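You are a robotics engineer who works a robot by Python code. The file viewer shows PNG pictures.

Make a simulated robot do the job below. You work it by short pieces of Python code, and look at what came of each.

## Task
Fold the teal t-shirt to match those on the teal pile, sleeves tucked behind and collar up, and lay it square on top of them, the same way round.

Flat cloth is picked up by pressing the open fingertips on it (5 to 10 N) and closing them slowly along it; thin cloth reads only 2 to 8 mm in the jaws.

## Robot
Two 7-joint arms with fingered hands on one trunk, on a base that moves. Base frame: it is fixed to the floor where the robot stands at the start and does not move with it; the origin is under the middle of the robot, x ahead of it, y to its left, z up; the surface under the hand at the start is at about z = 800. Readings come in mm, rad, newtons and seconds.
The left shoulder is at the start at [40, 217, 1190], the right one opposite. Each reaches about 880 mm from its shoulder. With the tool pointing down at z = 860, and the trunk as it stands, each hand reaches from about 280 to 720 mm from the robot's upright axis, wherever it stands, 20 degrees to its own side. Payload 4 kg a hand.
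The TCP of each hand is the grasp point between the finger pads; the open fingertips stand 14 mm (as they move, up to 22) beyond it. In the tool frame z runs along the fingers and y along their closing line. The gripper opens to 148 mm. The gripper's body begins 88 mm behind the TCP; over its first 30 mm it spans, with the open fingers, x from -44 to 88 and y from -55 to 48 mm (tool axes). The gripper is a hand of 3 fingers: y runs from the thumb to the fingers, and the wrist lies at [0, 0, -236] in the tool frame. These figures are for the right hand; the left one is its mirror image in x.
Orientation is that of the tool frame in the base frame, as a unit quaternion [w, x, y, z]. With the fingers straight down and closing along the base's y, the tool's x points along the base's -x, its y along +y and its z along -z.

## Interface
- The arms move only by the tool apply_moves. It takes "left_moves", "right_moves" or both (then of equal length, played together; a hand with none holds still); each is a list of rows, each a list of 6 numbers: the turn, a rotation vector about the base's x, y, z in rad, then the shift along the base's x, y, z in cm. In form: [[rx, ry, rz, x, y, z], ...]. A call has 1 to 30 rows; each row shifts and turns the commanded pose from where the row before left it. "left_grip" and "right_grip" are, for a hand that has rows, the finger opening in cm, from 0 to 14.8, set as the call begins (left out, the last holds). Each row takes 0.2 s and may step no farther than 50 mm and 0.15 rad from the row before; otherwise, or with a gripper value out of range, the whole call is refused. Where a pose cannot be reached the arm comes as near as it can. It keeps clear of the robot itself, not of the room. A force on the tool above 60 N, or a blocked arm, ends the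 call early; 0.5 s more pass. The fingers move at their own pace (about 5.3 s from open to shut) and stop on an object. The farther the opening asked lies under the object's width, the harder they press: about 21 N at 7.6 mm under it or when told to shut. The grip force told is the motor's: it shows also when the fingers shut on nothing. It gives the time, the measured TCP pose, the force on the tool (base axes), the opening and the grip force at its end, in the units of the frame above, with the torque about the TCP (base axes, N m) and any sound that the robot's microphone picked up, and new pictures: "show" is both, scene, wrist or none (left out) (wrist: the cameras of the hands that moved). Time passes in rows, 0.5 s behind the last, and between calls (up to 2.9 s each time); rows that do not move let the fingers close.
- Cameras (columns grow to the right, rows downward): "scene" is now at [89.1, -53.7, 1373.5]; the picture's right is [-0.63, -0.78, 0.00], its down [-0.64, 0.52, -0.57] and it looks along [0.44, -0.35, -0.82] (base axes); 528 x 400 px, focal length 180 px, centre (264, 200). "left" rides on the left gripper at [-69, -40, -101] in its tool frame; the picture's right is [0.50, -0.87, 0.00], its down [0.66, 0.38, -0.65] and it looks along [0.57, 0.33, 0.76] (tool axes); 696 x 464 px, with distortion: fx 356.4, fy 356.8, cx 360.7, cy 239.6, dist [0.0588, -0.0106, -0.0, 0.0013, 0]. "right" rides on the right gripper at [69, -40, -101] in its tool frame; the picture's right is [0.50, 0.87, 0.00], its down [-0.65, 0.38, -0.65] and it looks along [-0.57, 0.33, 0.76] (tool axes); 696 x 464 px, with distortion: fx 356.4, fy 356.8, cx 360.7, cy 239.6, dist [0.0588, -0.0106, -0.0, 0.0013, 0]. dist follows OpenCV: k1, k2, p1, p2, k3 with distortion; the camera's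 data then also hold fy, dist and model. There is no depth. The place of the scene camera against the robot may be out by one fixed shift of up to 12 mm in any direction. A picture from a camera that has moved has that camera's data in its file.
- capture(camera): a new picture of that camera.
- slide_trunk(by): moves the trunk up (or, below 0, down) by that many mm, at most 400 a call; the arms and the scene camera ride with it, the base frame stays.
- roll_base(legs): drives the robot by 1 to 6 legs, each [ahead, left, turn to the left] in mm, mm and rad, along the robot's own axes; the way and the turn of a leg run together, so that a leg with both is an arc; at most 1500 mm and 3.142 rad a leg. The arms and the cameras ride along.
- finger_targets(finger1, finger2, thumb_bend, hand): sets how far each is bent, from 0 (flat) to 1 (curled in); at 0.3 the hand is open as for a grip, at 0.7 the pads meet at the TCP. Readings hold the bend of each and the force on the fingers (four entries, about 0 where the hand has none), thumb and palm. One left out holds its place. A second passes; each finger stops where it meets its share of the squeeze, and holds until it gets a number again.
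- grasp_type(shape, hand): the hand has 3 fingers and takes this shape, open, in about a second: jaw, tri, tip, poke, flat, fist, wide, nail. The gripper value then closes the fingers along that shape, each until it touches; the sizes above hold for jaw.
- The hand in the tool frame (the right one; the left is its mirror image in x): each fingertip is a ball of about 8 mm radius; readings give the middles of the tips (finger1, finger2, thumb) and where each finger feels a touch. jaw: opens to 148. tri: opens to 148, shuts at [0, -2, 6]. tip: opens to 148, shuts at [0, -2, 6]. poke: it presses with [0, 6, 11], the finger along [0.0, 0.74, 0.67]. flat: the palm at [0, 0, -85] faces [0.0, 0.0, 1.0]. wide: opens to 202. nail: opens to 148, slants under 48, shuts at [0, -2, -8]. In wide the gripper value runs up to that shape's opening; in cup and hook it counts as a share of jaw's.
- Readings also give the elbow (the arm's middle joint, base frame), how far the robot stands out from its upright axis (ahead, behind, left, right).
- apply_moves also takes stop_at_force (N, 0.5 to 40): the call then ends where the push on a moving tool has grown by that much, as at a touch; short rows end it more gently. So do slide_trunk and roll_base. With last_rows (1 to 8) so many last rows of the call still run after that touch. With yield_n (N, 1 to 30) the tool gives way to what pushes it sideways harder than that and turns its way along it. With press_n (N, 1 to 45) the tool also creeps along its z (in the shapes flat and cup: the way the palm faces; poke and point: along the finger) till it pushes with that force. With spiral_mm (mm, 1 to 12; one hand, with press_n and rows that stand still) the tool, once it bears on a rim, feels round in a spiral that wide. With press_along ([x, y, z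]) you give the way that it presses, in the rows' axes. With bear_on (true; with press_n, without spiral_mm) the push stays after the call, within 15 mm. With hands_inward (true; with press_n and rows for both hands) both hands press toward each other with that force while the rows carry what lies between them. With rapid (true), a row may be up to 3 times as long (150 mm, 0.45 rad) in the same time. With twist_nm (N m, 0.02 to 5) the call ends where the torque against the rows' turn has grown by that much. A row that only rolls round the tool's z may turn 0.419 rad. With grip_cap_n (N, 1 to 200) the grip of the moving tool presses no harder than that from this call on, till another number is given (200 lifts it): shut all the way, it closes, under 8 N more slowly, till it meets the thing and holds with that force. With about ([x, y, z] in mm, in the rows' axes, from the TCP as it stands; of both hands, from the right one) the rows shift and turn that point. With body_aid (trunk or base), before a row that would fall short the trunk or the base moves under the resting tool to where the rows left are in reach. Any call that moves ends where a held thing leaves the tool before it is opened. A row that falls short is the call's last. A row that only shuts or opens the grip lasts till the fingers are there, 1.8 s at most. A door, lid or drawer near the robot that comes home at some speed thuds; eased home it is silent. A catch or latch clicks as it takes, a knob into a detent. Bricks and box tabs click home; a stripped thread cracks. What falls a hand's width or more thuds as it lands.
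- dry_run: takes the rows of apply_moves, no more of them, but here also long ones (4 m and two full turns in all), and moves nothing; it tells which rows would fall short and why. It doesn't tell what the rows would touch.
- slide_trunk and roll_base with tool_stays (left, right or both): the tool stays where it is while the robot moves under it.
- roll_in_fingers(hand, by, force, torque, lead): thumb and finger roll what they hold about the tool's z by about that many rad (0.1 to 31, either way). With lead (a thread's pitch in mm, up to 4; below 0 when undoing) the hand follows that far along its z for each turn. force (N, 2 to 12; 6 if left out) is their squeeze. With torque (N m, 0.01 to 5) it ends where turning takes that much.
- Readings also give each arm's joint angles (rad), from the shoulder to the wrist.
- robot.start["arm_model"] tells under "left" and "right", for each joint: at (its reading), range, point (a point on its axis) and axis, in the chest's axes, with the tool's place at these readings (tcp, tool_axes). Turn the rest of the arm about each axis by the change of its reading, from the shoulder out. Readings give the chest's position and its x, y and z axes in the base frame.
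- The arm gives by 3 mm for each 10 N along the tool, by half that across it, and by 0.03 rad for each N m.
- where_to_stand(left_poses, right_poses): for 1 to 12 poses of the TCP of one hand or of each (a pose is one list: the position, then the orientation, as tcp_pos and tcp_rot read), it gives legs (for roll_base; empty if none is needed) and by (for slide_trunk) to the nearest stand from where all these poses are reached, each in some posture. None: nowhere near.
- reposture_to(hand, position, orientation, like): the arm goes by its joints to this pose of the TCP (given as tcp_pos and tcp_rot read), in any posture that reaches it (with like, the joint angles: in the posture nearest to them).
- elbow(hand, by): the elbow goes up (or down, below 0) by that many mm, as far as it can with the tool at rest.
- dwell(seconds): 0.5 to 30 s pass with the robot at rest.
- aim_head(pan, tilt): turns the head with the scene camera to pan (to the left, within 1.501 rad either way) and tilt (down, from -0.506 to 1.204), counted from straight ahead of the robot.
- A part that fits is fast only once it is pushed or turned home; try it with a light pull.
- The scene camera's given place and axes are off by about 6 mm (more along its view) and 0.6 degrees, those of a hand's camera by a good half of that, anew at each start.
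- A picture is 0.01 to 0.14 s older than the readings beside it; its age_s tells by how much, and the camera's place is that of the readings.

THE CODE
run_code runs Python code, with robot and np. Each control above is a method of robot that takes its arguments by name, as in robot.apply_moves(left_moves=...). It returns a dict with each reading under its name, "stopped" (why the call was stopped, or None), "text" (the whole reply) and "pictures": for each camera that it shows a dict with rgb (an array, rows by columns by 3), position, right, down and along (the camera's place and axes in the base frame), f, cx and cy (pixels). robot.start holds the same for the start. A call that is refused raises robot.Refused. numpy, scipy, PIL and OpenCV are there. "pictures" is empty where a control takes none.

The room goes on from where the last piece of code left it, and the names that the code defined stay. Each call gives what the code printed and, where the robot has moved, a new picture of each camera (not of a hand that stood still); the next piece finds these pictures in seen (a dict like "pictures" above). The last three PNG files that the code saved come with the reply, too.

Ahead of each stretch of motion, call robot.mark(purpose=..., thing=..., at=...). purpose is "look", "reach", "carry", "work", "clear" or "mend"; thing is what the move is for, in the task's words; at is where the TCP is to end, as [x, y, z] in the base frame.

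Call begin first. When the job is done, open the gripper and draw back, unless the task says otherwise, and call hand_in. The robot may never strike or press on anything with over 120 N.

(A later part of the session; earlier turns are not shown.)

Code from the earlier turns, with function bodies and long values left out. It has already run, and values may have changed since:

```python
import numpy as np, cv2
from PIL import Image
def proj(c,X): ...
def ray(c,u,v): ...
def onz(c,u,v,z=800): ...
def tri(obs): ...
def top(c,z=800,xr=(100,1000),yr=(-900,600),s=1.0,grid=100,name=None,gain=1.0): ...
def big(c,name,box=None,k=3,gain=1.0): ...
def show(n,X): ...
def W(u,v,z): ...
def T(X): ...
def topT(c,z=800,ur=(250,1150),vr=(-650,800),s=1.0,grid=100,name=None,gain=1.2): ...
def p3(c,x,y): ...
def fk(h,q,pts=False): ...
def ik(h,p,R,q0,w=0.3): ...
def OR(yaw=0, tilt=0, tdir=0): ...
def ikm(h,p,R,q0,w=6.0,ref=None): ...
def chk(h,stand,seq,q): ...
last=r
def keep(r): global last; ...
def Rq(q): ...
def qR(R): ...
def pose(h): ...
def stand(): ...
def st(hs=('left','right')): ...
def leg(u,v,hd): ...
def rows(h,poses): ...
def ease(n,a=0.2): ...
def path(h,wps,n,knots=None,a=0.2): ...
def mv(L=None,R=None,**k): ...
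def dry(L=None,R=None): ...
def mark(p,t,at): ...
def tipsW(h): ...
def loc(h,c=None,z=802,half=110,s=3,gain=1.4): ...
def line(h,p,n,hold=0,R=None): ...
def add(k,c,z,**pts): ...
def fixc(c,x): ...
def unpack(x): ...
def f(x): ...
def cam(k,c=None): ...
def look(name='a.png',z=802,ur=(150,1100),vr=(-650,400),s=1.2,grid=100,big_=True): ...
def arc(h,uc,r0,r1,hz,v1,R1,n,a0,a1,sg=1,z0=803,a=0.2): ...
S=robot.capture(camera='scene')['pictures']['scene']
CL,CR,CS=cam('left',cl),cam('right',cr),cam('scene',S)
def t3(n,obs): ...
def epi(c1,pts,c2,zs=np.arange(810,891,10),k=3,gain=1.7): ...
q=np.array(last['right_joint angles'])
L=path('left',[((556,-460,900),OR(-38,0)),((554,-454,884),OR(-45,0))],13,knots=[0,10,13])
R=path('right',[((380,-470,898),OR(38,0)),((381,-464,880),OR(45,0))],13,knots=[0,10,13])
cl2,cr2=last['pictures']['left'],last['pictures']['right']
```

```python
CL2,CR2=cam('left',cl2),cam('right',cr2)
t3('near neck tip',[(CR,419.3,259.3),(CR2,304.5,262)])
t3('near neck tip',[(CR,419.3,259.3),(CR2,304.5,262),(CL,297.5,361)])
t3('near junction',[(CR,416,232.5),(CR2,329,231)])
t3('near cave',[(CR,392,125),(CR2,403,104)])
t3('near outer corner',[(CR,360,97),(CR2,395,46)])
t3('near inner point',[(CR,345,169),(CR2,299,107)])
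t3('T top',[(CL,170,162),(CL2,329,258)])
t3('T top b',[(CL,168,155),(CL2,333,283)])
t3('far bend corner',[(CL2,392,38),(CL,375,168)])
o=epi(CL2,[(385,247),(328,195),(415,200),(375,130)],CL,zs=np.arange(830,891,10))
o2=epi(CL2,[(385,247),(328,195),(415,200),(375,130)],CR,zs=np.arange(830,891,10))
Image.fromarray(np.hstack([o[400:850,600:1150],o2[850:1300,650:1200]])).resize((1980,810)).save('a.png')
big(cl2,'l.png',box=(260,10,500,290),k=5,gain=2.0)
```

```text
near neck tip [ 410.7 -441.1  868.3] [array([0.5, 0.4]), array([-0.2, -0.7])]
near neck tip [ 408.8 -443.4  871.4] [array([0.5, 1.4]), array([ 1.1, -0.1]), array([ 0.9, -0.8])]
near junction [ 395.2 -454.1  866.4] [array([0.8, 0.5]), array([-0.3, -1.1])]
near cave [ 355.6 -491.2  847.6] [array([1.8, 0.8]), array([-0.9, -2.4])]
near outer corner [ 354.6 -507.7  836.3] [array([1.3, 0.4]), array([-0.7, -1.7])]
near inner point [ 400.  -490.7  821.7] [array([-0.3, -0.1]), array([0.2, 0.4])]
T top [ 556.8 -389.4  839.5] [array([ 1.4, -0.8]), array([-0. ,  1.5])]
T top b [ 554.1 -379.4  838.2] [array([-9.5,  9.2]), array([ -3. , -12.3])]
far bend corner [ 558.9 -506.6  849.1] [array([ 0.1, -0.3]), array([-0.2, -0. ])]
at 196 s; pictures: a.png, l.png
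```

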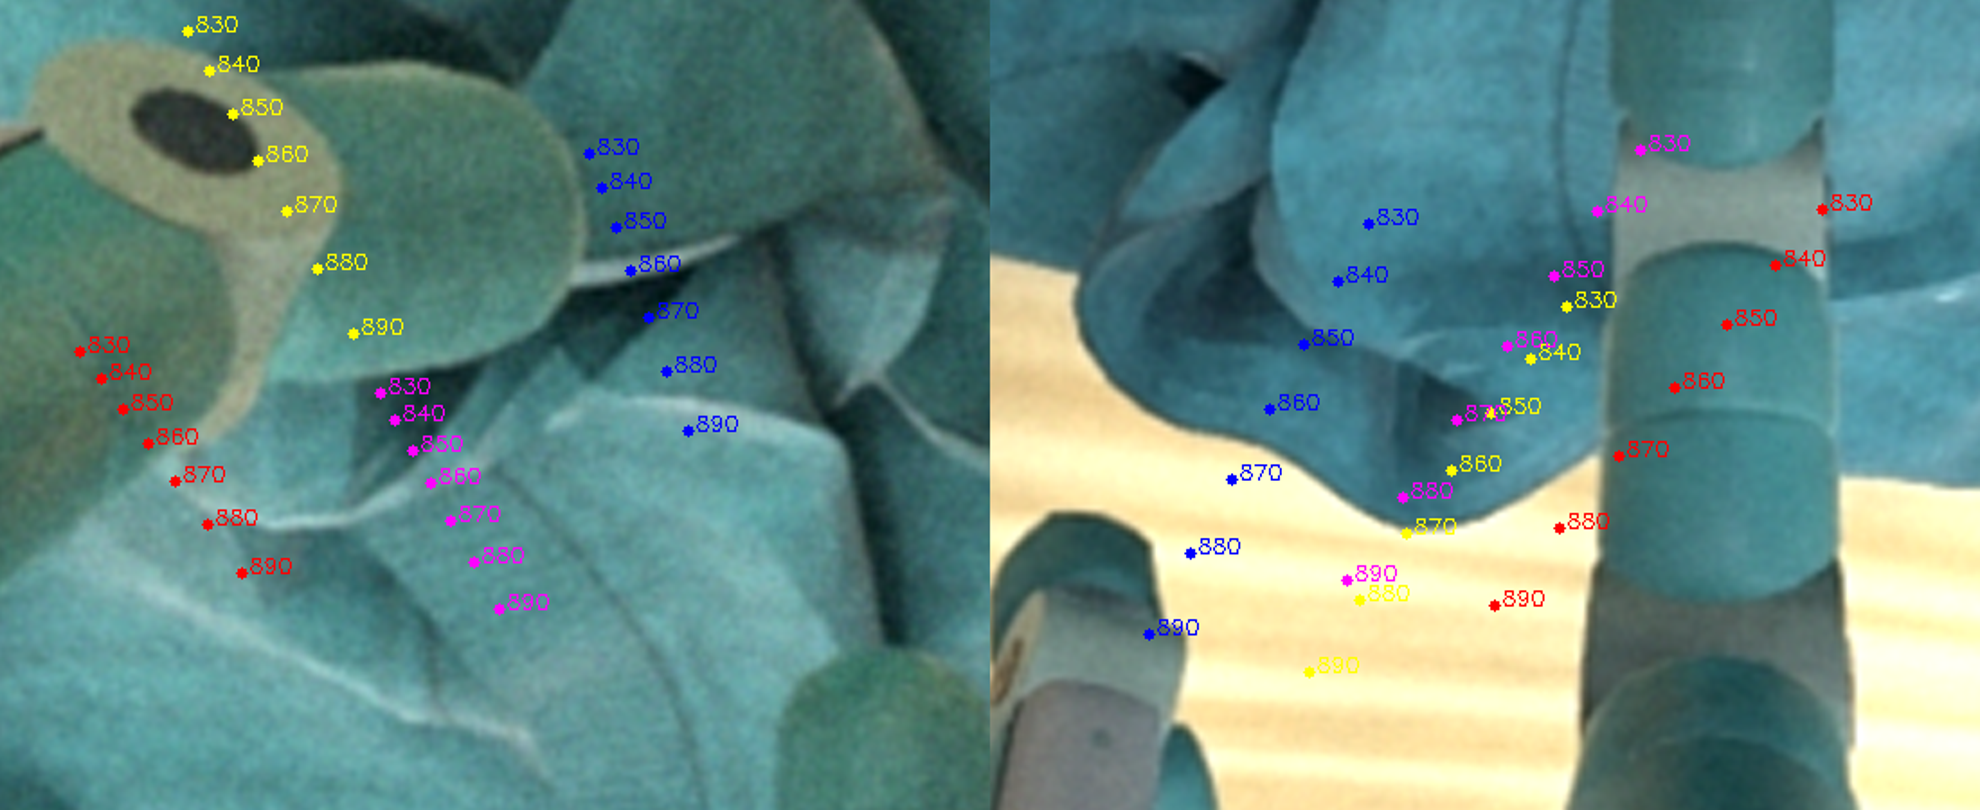

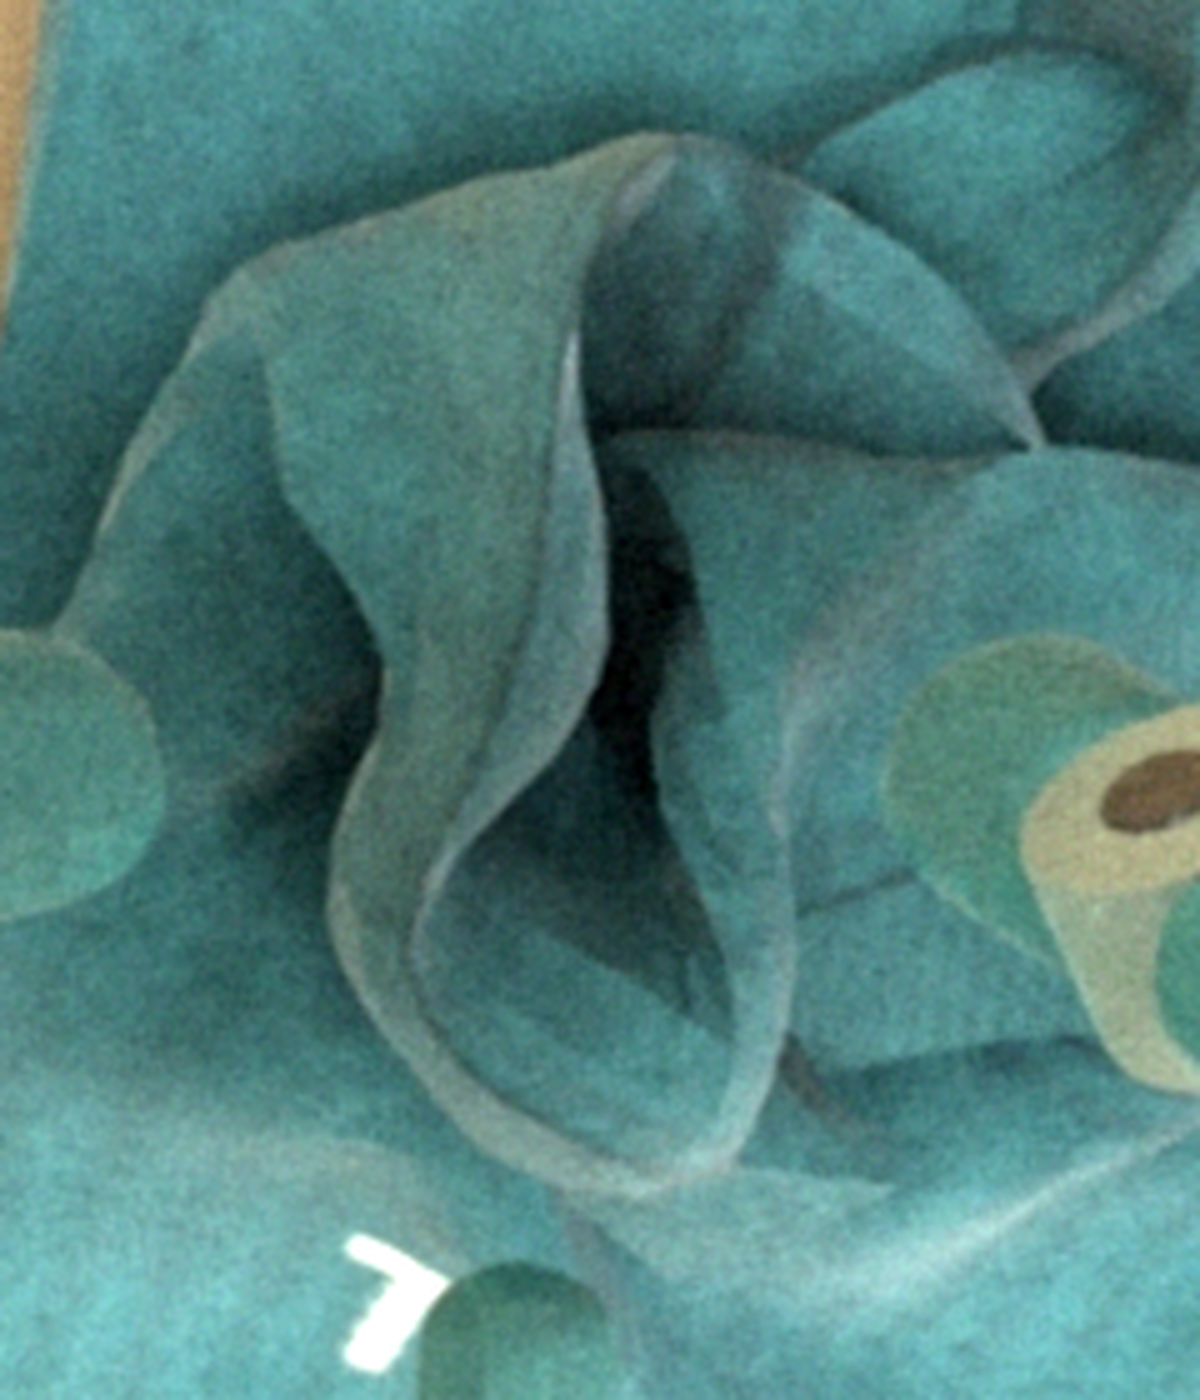

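```python
for n,(a,b),z in [('U bottom',(385,246),868),('left crest',(335,198),870),('left mid',(372,130),861),('right br',(413,200),857),('right top',(418,150),848),('corner',(392,38),849),('neck tip',(432,236),845)]:
    print(n,np.round(T(onz(CL2,a,b,z))))
print(np.round(T(tipsW('left'))));print(np.round(T(tipsW('right'))))
A=loc('left',CL2,z=864,half=70,s=6,gain=2.0);B=loc('right',CR2,z=858,half=70,s=6,gain=2.2)
Image.fromarray(np.hstack([A,B])).save('a.png')
```

```text
U bottom [ 538. -432.  868.]
left crest [ 566. -452.  870.]
left mid [ 558. -479.  861.]
right br [ 531. -451.  857.]
right top [ 535. -470.  848.]
corner [ 559. -506.  849.]
neck tip [ 509. -426.  845.]
[[ 590.  544.  527.]
 [-464. -416. -480.]
 [ 369. -610.  878.]]
[[ 344.  391.  407.]
 [-475. -428. -491.]
 [ 251. -587.  875.]]
at 196 s; pictures: a.png
```

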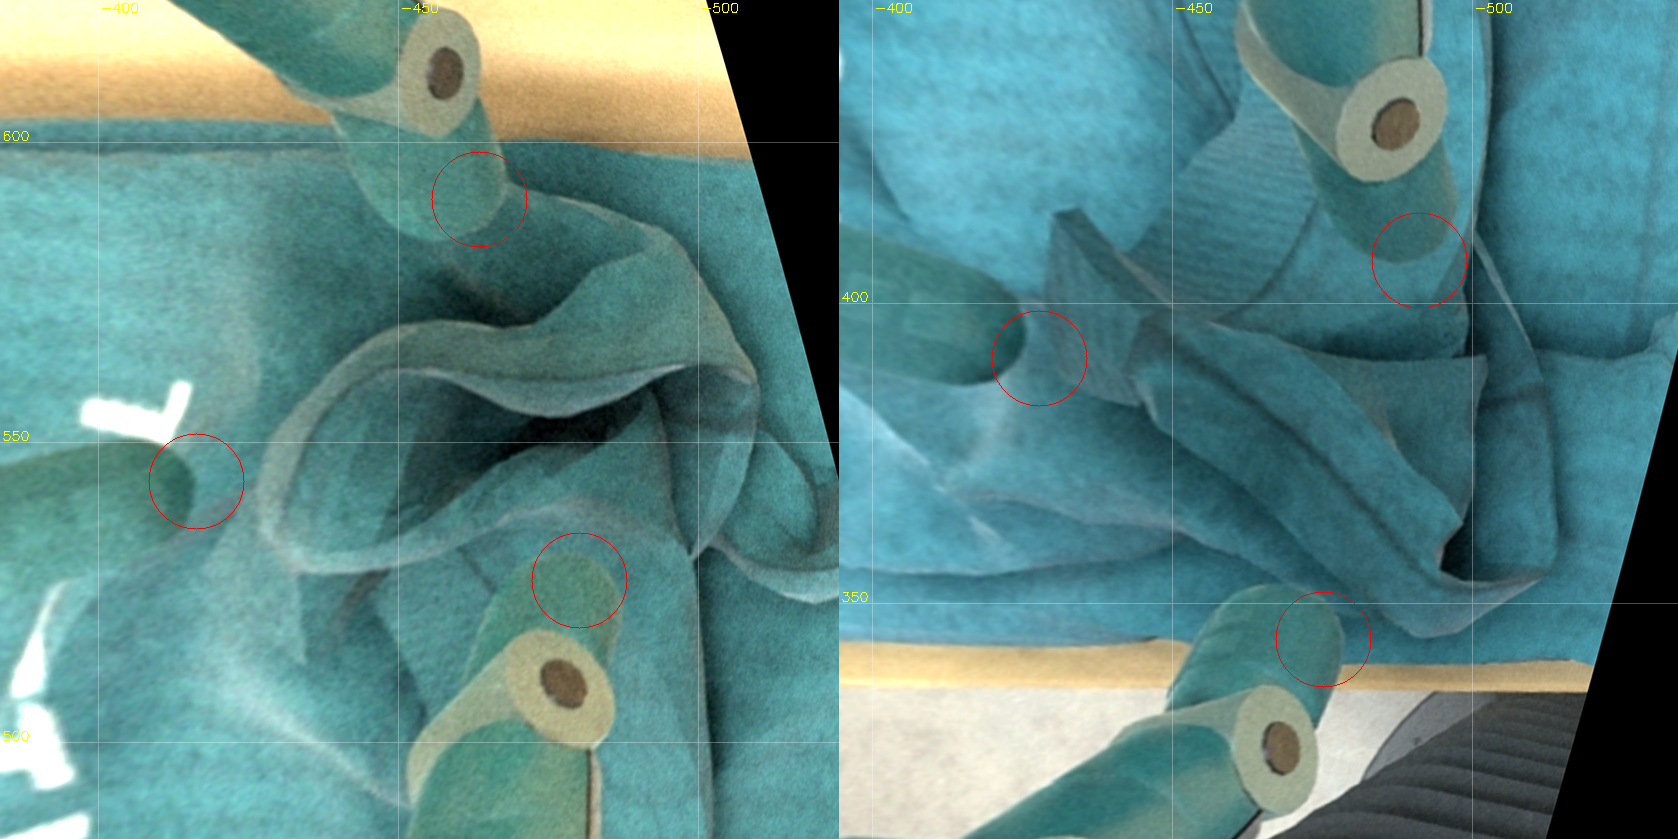

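```python
mark('mend','teal t-shirt',(547,-428,851))
L=path('left',[((548,-431,887),OR(-14,0)),((547,-428,872),OR(-10,0)),((547,-428,851),None)],12,knots=[0,6.5,9,12])
R=path('right',[((375,-463,878),None),((374,-463,865),None),((374,-463,846),None)],12,knots=[0,6.5,9,12])
mv(L,R,left_grip=2.9,right_grip=4.6,show='wrist');st()
cl3,cr3=last['pictures']['left'],last['pictures']['right']
big(cl3,'l.png',box=(150,0,550,330),k=3,gain=1.9);big(cr3,'r.png',box=(150,0,550,330),k=3,gain=2.0)
```

```text
t 199.4 stopped None stand [   6.6 -422.8  -12.3 1099. ]
left [ 546.4 -428.2  851.3] F [0.2, 0.1, 0.5] gap 29.4 grip 0.1 q [ 1.62  0.44 -1.68  1.58 -2.09  1.79 -0.96] elb [ 451. -165. 1113.]
   tips [[-18.8, 10.3, 5.8], [18.5, 10.5, 6.8], [0.4, -21.4, 4.8]] ff [0.0, 0.0, 0.0, 0.0, 0.0, 0.1]
right [ 374.5 -463.4  846.4] F [0.0, -0.1, 0.5] gap 44.6 grip 0.0 q [ 1.65  0.14 -1.7   1.97 -2.08  1.72  1.87] elb [ 352. -738. 1123.]
   tips [[28.0, 15.6, 6.6], [-27.0, 14.9, 6.7], [0.0, -31.0, 5.5]] ff [0.1, 0.0, 0.0, 0.0, 0.0, 0.0]
at 199 s; pictures: scene, right, left, l.png, r.png
```

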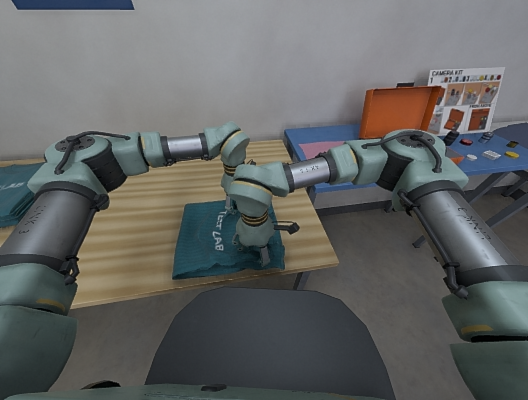

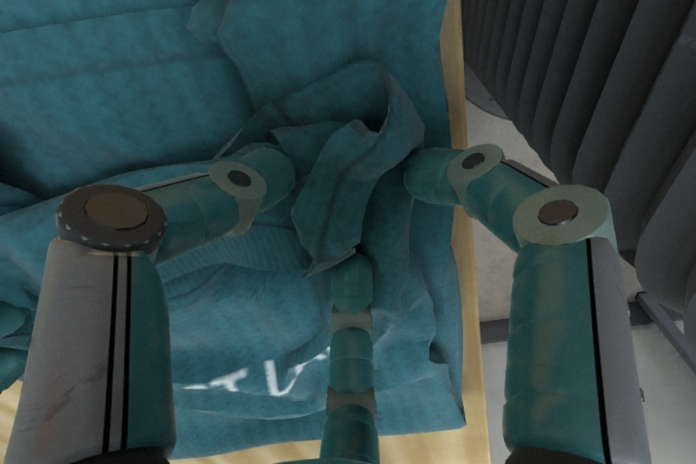

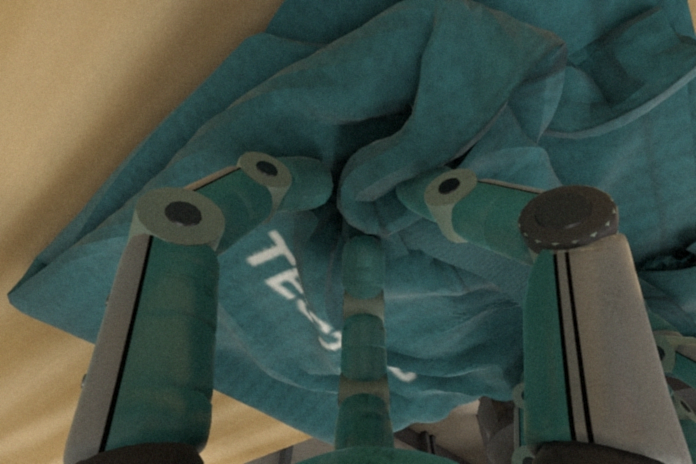

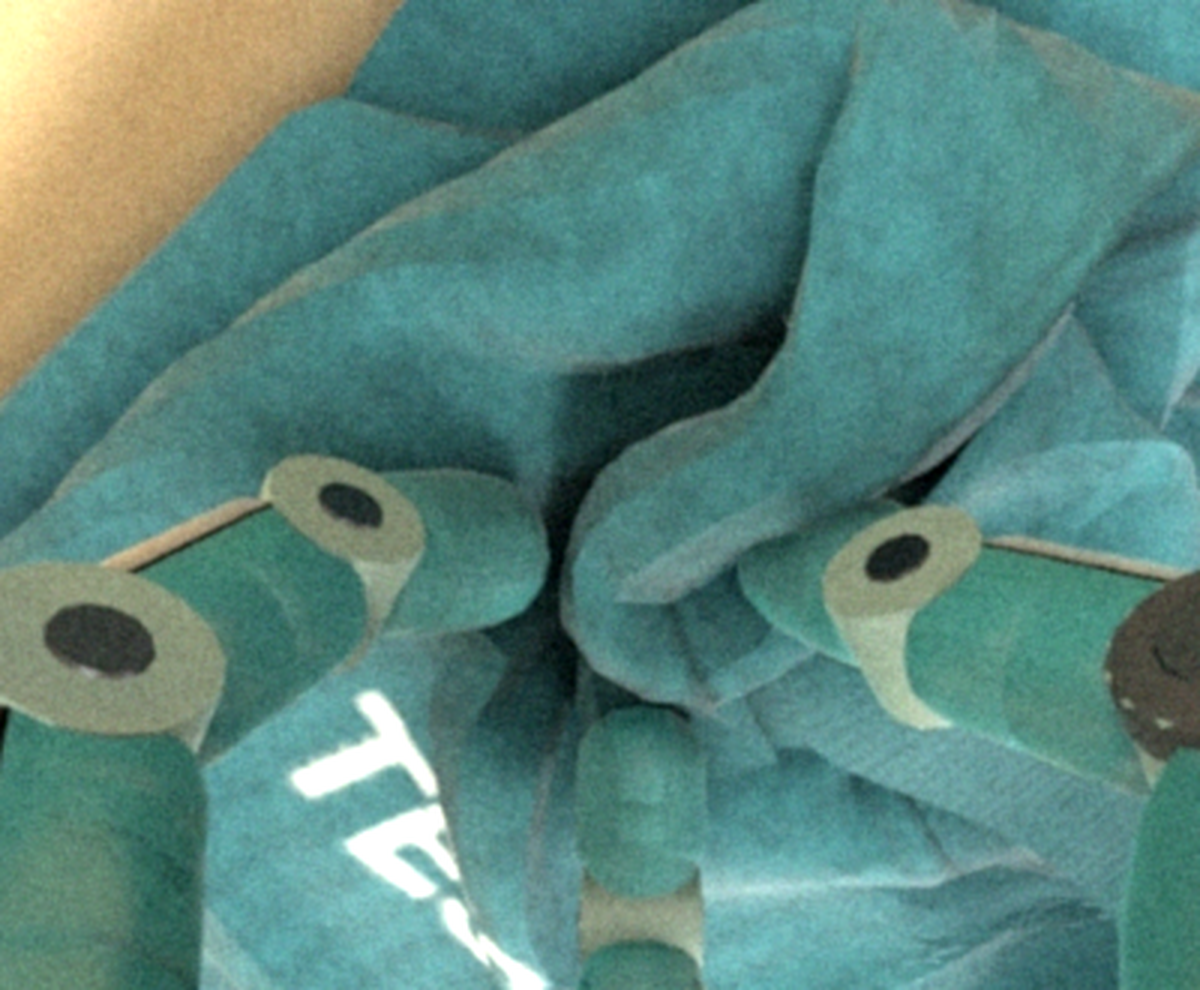

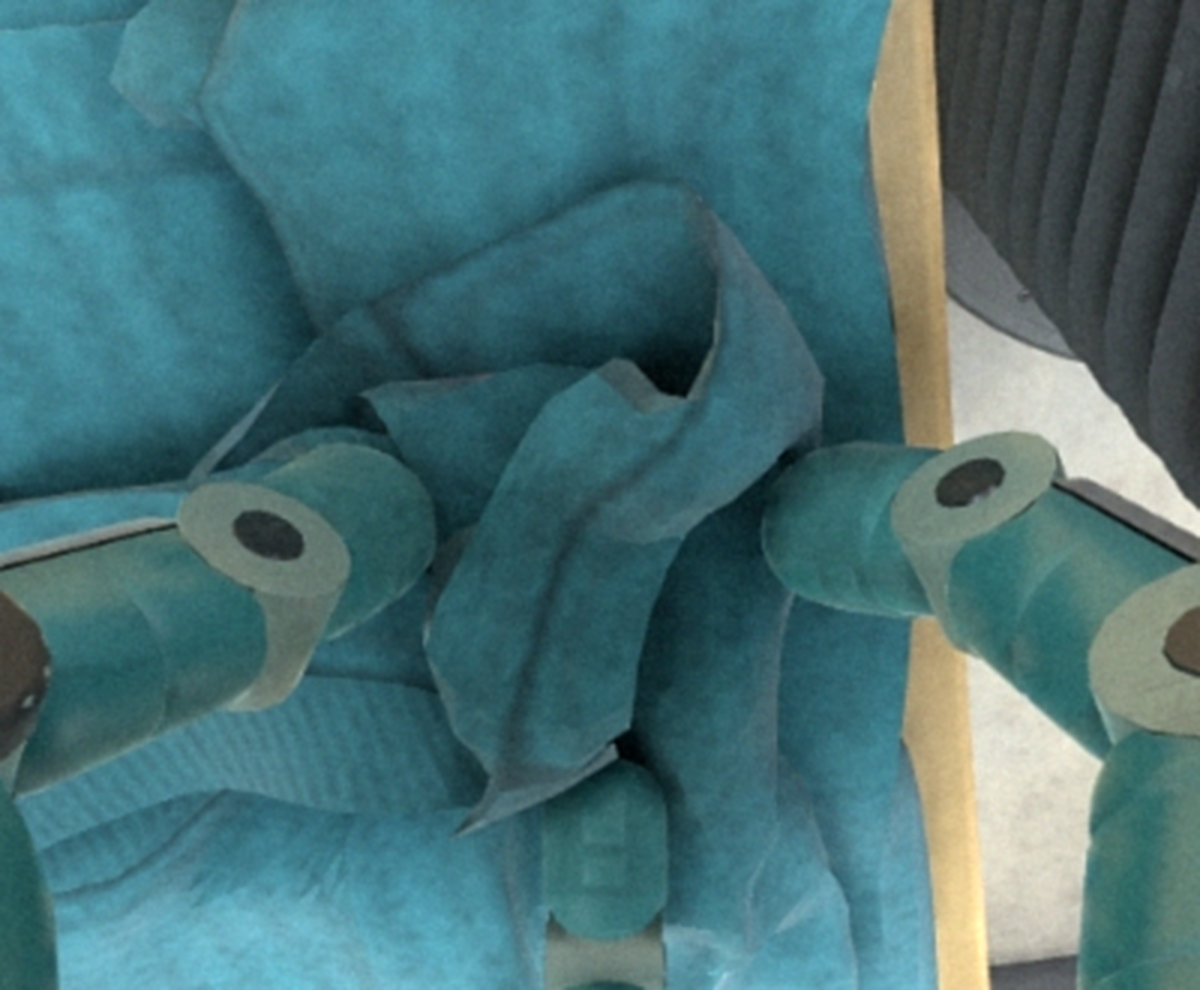

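```python
CL3=cam('left',cl3)
t3('seam bend',[(CL3,356.7,199.3),(CL2,344,190)])
t3('corner',[(CL3,566,38),(CL2,392,38)])
t3('T',[(CL3,247,260),(CL2,333,283)])
t3('T',[(CL3,272,231),(CL2,329,258)])
for z in (845,855,865): print(z,np.round(T(onz(CL3,356.7,199.3,z))),np.round(T(onz(CL3,385,236,z))),np.round(T(onz(CL3,338,200,z))))
big(cl3,'l.png',box=(280,110,480,290),k=6,gain=2.2)
```

```text
seam bend [ 558.2 -437.   847.8] [array([  5.3, -14. ]), array([ 1.7, 11. ])]
corner [ 558.2 -505.7  846.9] [array([ 0.7, -2.5]), array([0.9, 1.6])]
T [ 546.7 -347.4  817.4] [array([-0.4,  1.2]), array([-0.1, -1. ])]
T [ 556.1 -381.6  828.9] [array([-0.5,  1.9]), array([-0.3, -1.4])]
845 [ 554. -431.  845.] [ 533. -428.  845.] [ 558. -425.  845.]
855 [ 559. -435.  855.] [ 540. -433.  855.] [ 562. -430.  855.]
865 [ 564. -440.  865.] [ 547. -437.  865.] [ 567. -435.  865.]
at 199 s; pictures: l.png
```

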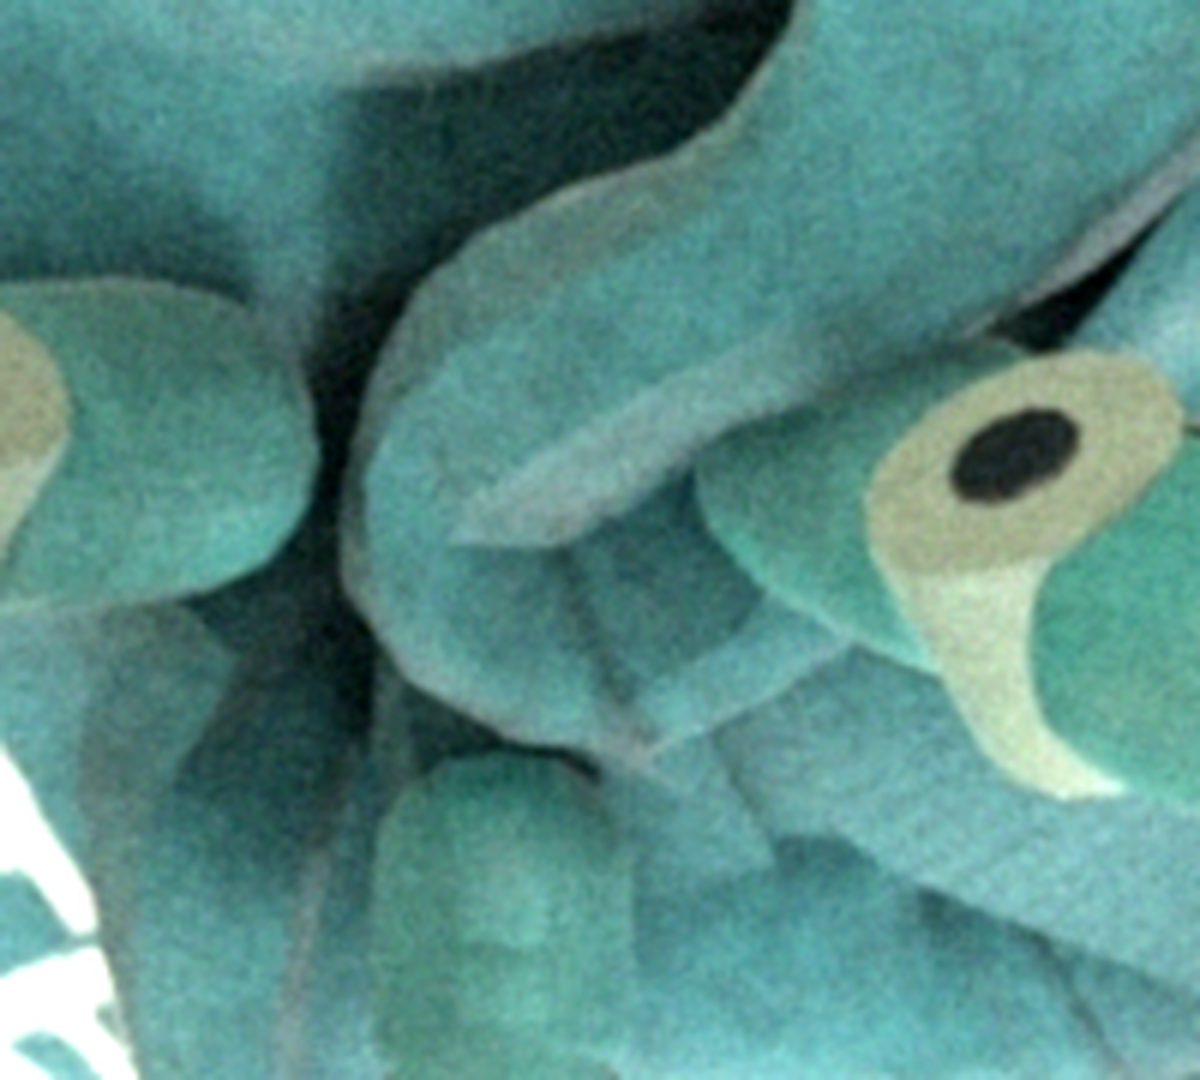

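```python
mark('mend','teal t-shirt',(552,-455,885))
mv(line('left',(548,-429,846),2,hold=7),line('right',(374.5,-463.5,845),2,hold=7),left_grip=0,right_grip=0);st()
L=path('left',[((553,-440,868),OR(-8,0)),((558,-462,888),OR(-5,5,70))],6)
R=path('right',[((376,-468,866),OR(38,0)),((378,-482,884),OR(25,5,75))],6)
mv(L,R,show='both');st()
cl4,cr4=last['pictures']['left'],last['pictures']['right']
big(cl4,'l.png',k=2,gain=1.8);big(cr4,'r.png',k=2,gain=1.9);big(last['pictures']['scene'],'s.png',box=(160,170,320,290),k=8,gain=1.7)
```

```text
t 201.9 stopped None stand [   6.6 -422.8  -12.3 1099. ]
left [ 548.  -428.9  845.8] F [-0.3, -0.1, 0.2] gap 0.0 grip 21.0 q [ 1.61  0.44 -1.68  1.57 -2.1   1.78 -0.96] elb [ 452. -167. 1109.]
   tips [[-4.3, 6.3, 6.8], [4.7, 4.8, 7.5], [0.6, -10.1, 7.5]] ff [0.1, 0.1, 0.1, 0.0, 0.0, 0.1]
right [ 374.8 -463.   845.3] F [0.6, 0.0, 0.6] gap 0.0 grip 21.1 q [ 1.64  0.14 -1.7   1.97 -2.08  1.72  1.87] elb [ 352. -738. 1122.]
   tips [[7.7, 5.1, 7.0], [-8.2, 6.8, 6.8], [-0.3, -8.4, 7.9]] ff [0.1, 0.0, 0.0, 0.0, 0.0, 0.1]
t 203.8 stopped None stand [   6.6 -422.8  -12.3 1099.1]
left [ 557.7 -462.8  887.7] F [-0.2, 0.3, -0.6] gap 0.0 grip 21.0 q [ 1.71  0.29 -1.71  1.44 -2.09  1.89 -0.92] elb [ 452. -217. 1144.]
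   tips [[-4.3, 6.3, 6.8], [4.7, 4.8, 7.5], [0.6, -10.1, 7.5]] ff [0.0, 0.0, 0.0, 0.0, 0.1, 0.0]
right [ 377.7 -482.8  884.1] F [0.1, 0.0, -0.4] gap 0.0 grip 21.1 q [ 1.64  0.26 -1.58  2.04 -2.08  1.76  2.16] elb [ 338. -780. 1126.]
   tips [[7.7, 5.1, 7.0], [-7.1, 6.3, 6.9], [-0.3, -8.4, 7.9]] ff [0.0, 0.0, 0.1, 0.1, 0.1, 0.0]
at 204 s; pictures: scene, right, left, l.png, r.png, s.png
```

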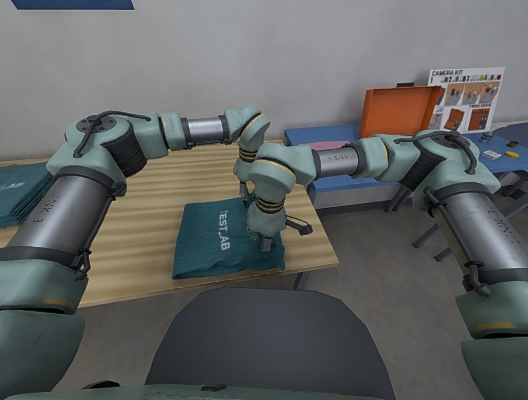

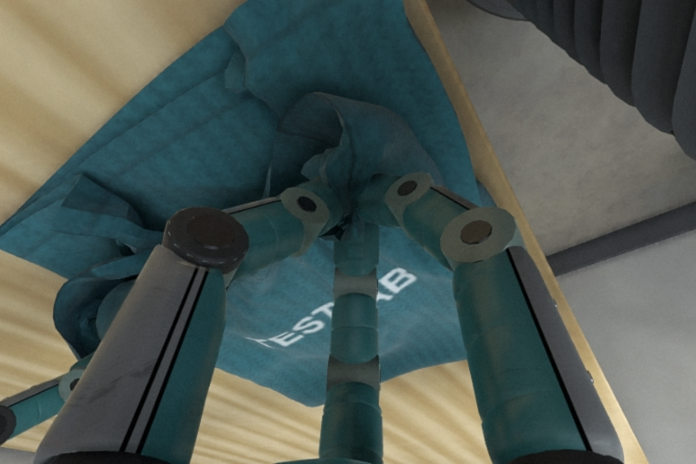

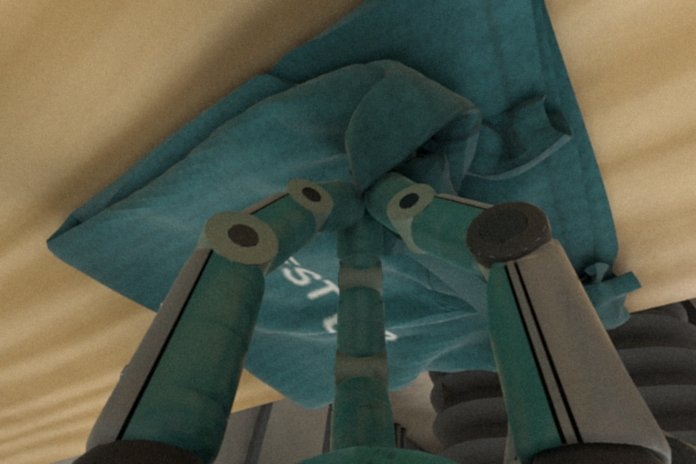

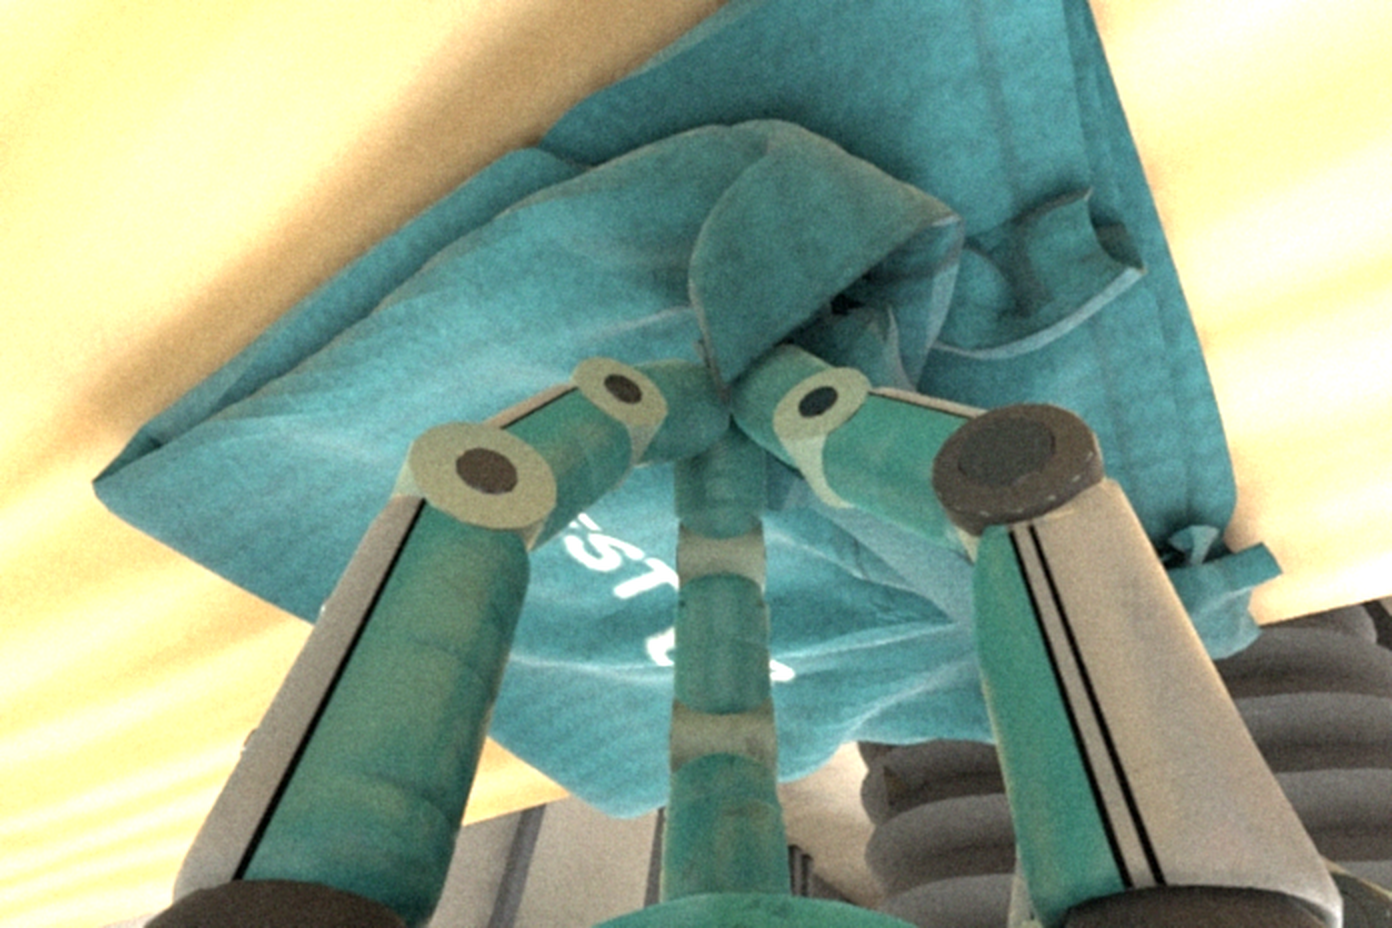

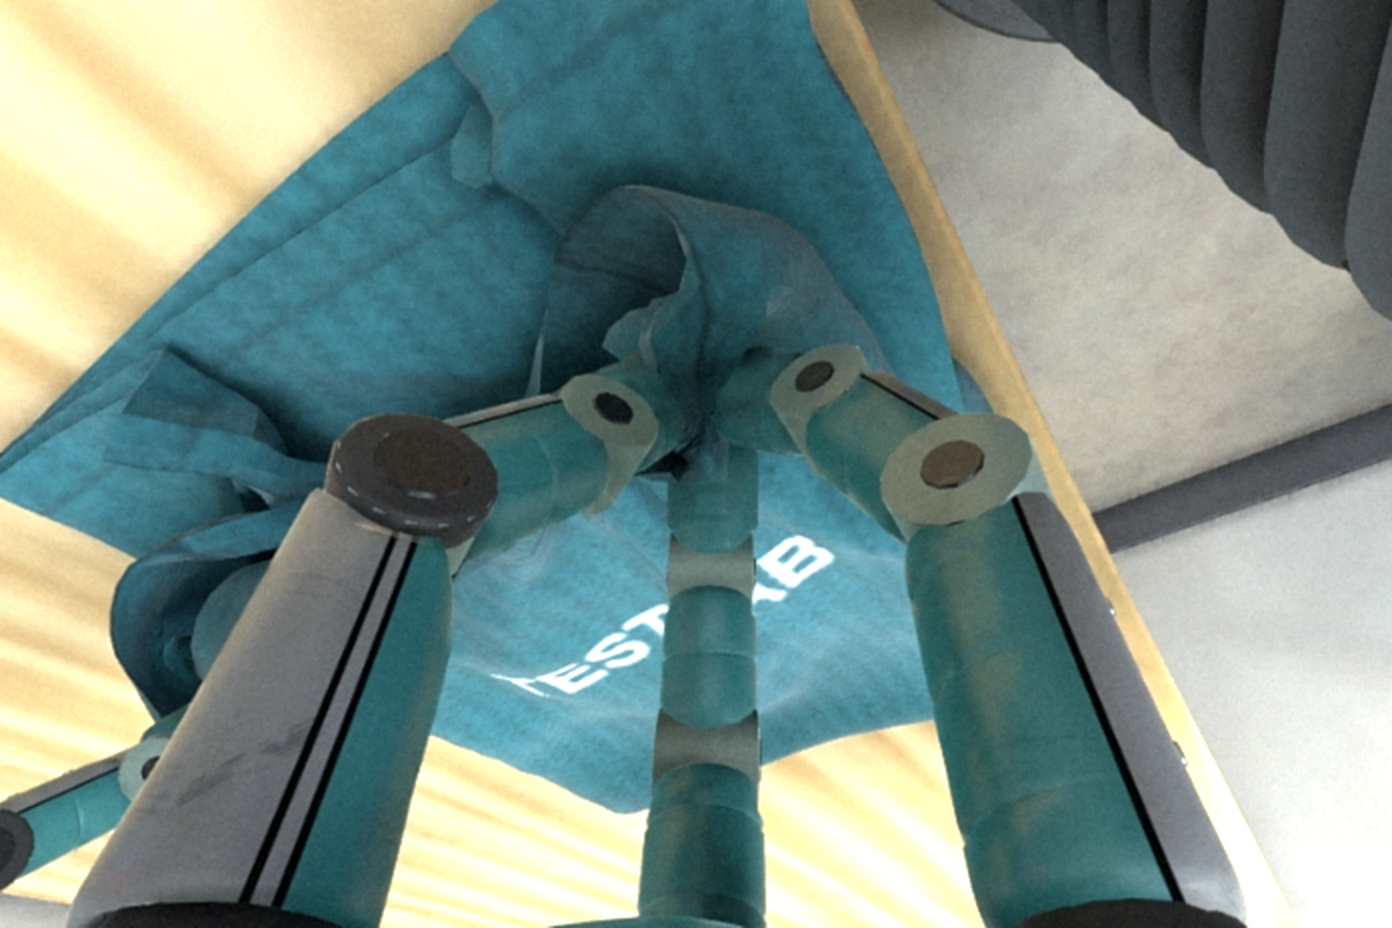

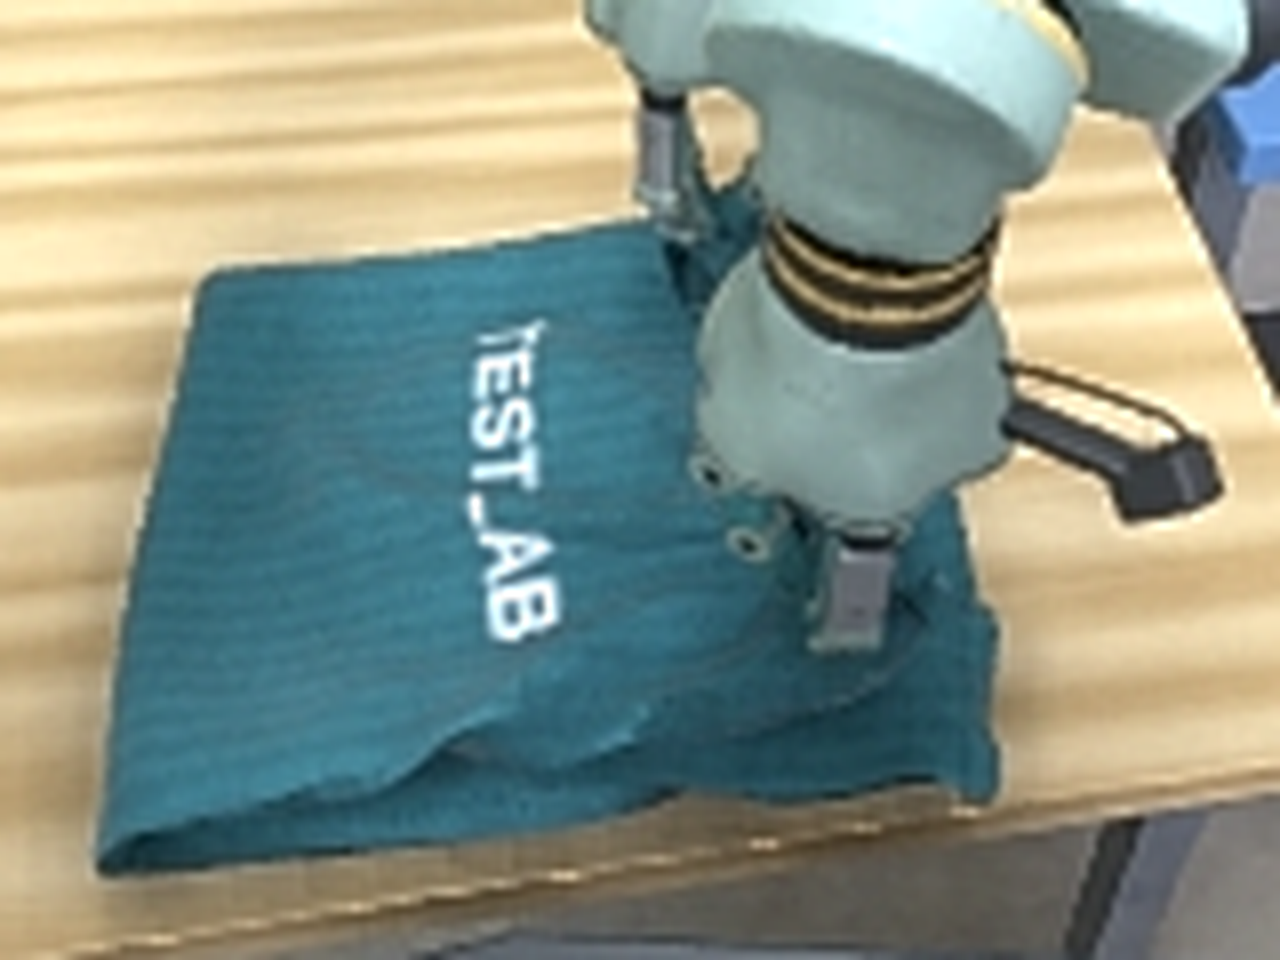

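```python
mark('mend','teal t-shirt',(566,-512,872))
L=path('left',[((562,-490,886),OR(0,14,65)),((566,-513,874),OR(5,24,62))],6)
R=path('right',[((377,-499,882),OR(15,14,75)),((376,-514,870),OR(5,24,75))],6)
mv(L,R,show='both');st()
cl5,cr5,S5=[last['pictures'][k] for k in ('left','right','scene')]
big(cl5,'l.png',k=2,gain=1.8);big(cr5,'r.png',k=2,gain=1.9)
A=topT(cam('scene',S),z=812,ur=(300,660),vr=(-600,-180),s=2,grid=50,gain=1.6);B=topT(cam('scene',S5),z=812,ur=(300,660),vr=(-600,-180),s=2,grid=50,gain=1.6)
Image.fromarray(np.hstack([A,B])).save('a.png')
```

```text
t 207.2 stopped None stand [   6.6 -422.8  -12.3 1099. ]
left [ 566.9 -512.4  874. ] F [-0.9, 1.3, -0.3] gap 0.0 grip 21.5 q [ 1.74 -0.04 -1.91  1.18 -2.22  2.02 -0.77] elb [ 432. -335. 1152.]
   tips [[-5.0, 4.7, 7.4], [4.7, 4.8, 7.5], [0.6, -10.1, 7.5]] ff [0.0, 0.0, 0.0, 0.0, 0.0, 0.0]
right [ 376.2 -513.3  869.8] F [1.3, 0.0, -0.1] gap 0.0 grip 20.6 q [ 1.4   0.55 -1.4   2.22 -2.16  1.56  2.47] elb [ 280. -872. 1048.]
   tips [[8.5, 4.9, 6.3], [-6.9, 6.6, 7.0], [-0.4, -7.5, 7.4]] ff [0.0, 0.0, 0.1, 0.1, 0.1, 0.1]
at 208 s; pictures: scene, right, left, l.png, r.png, a.png
```

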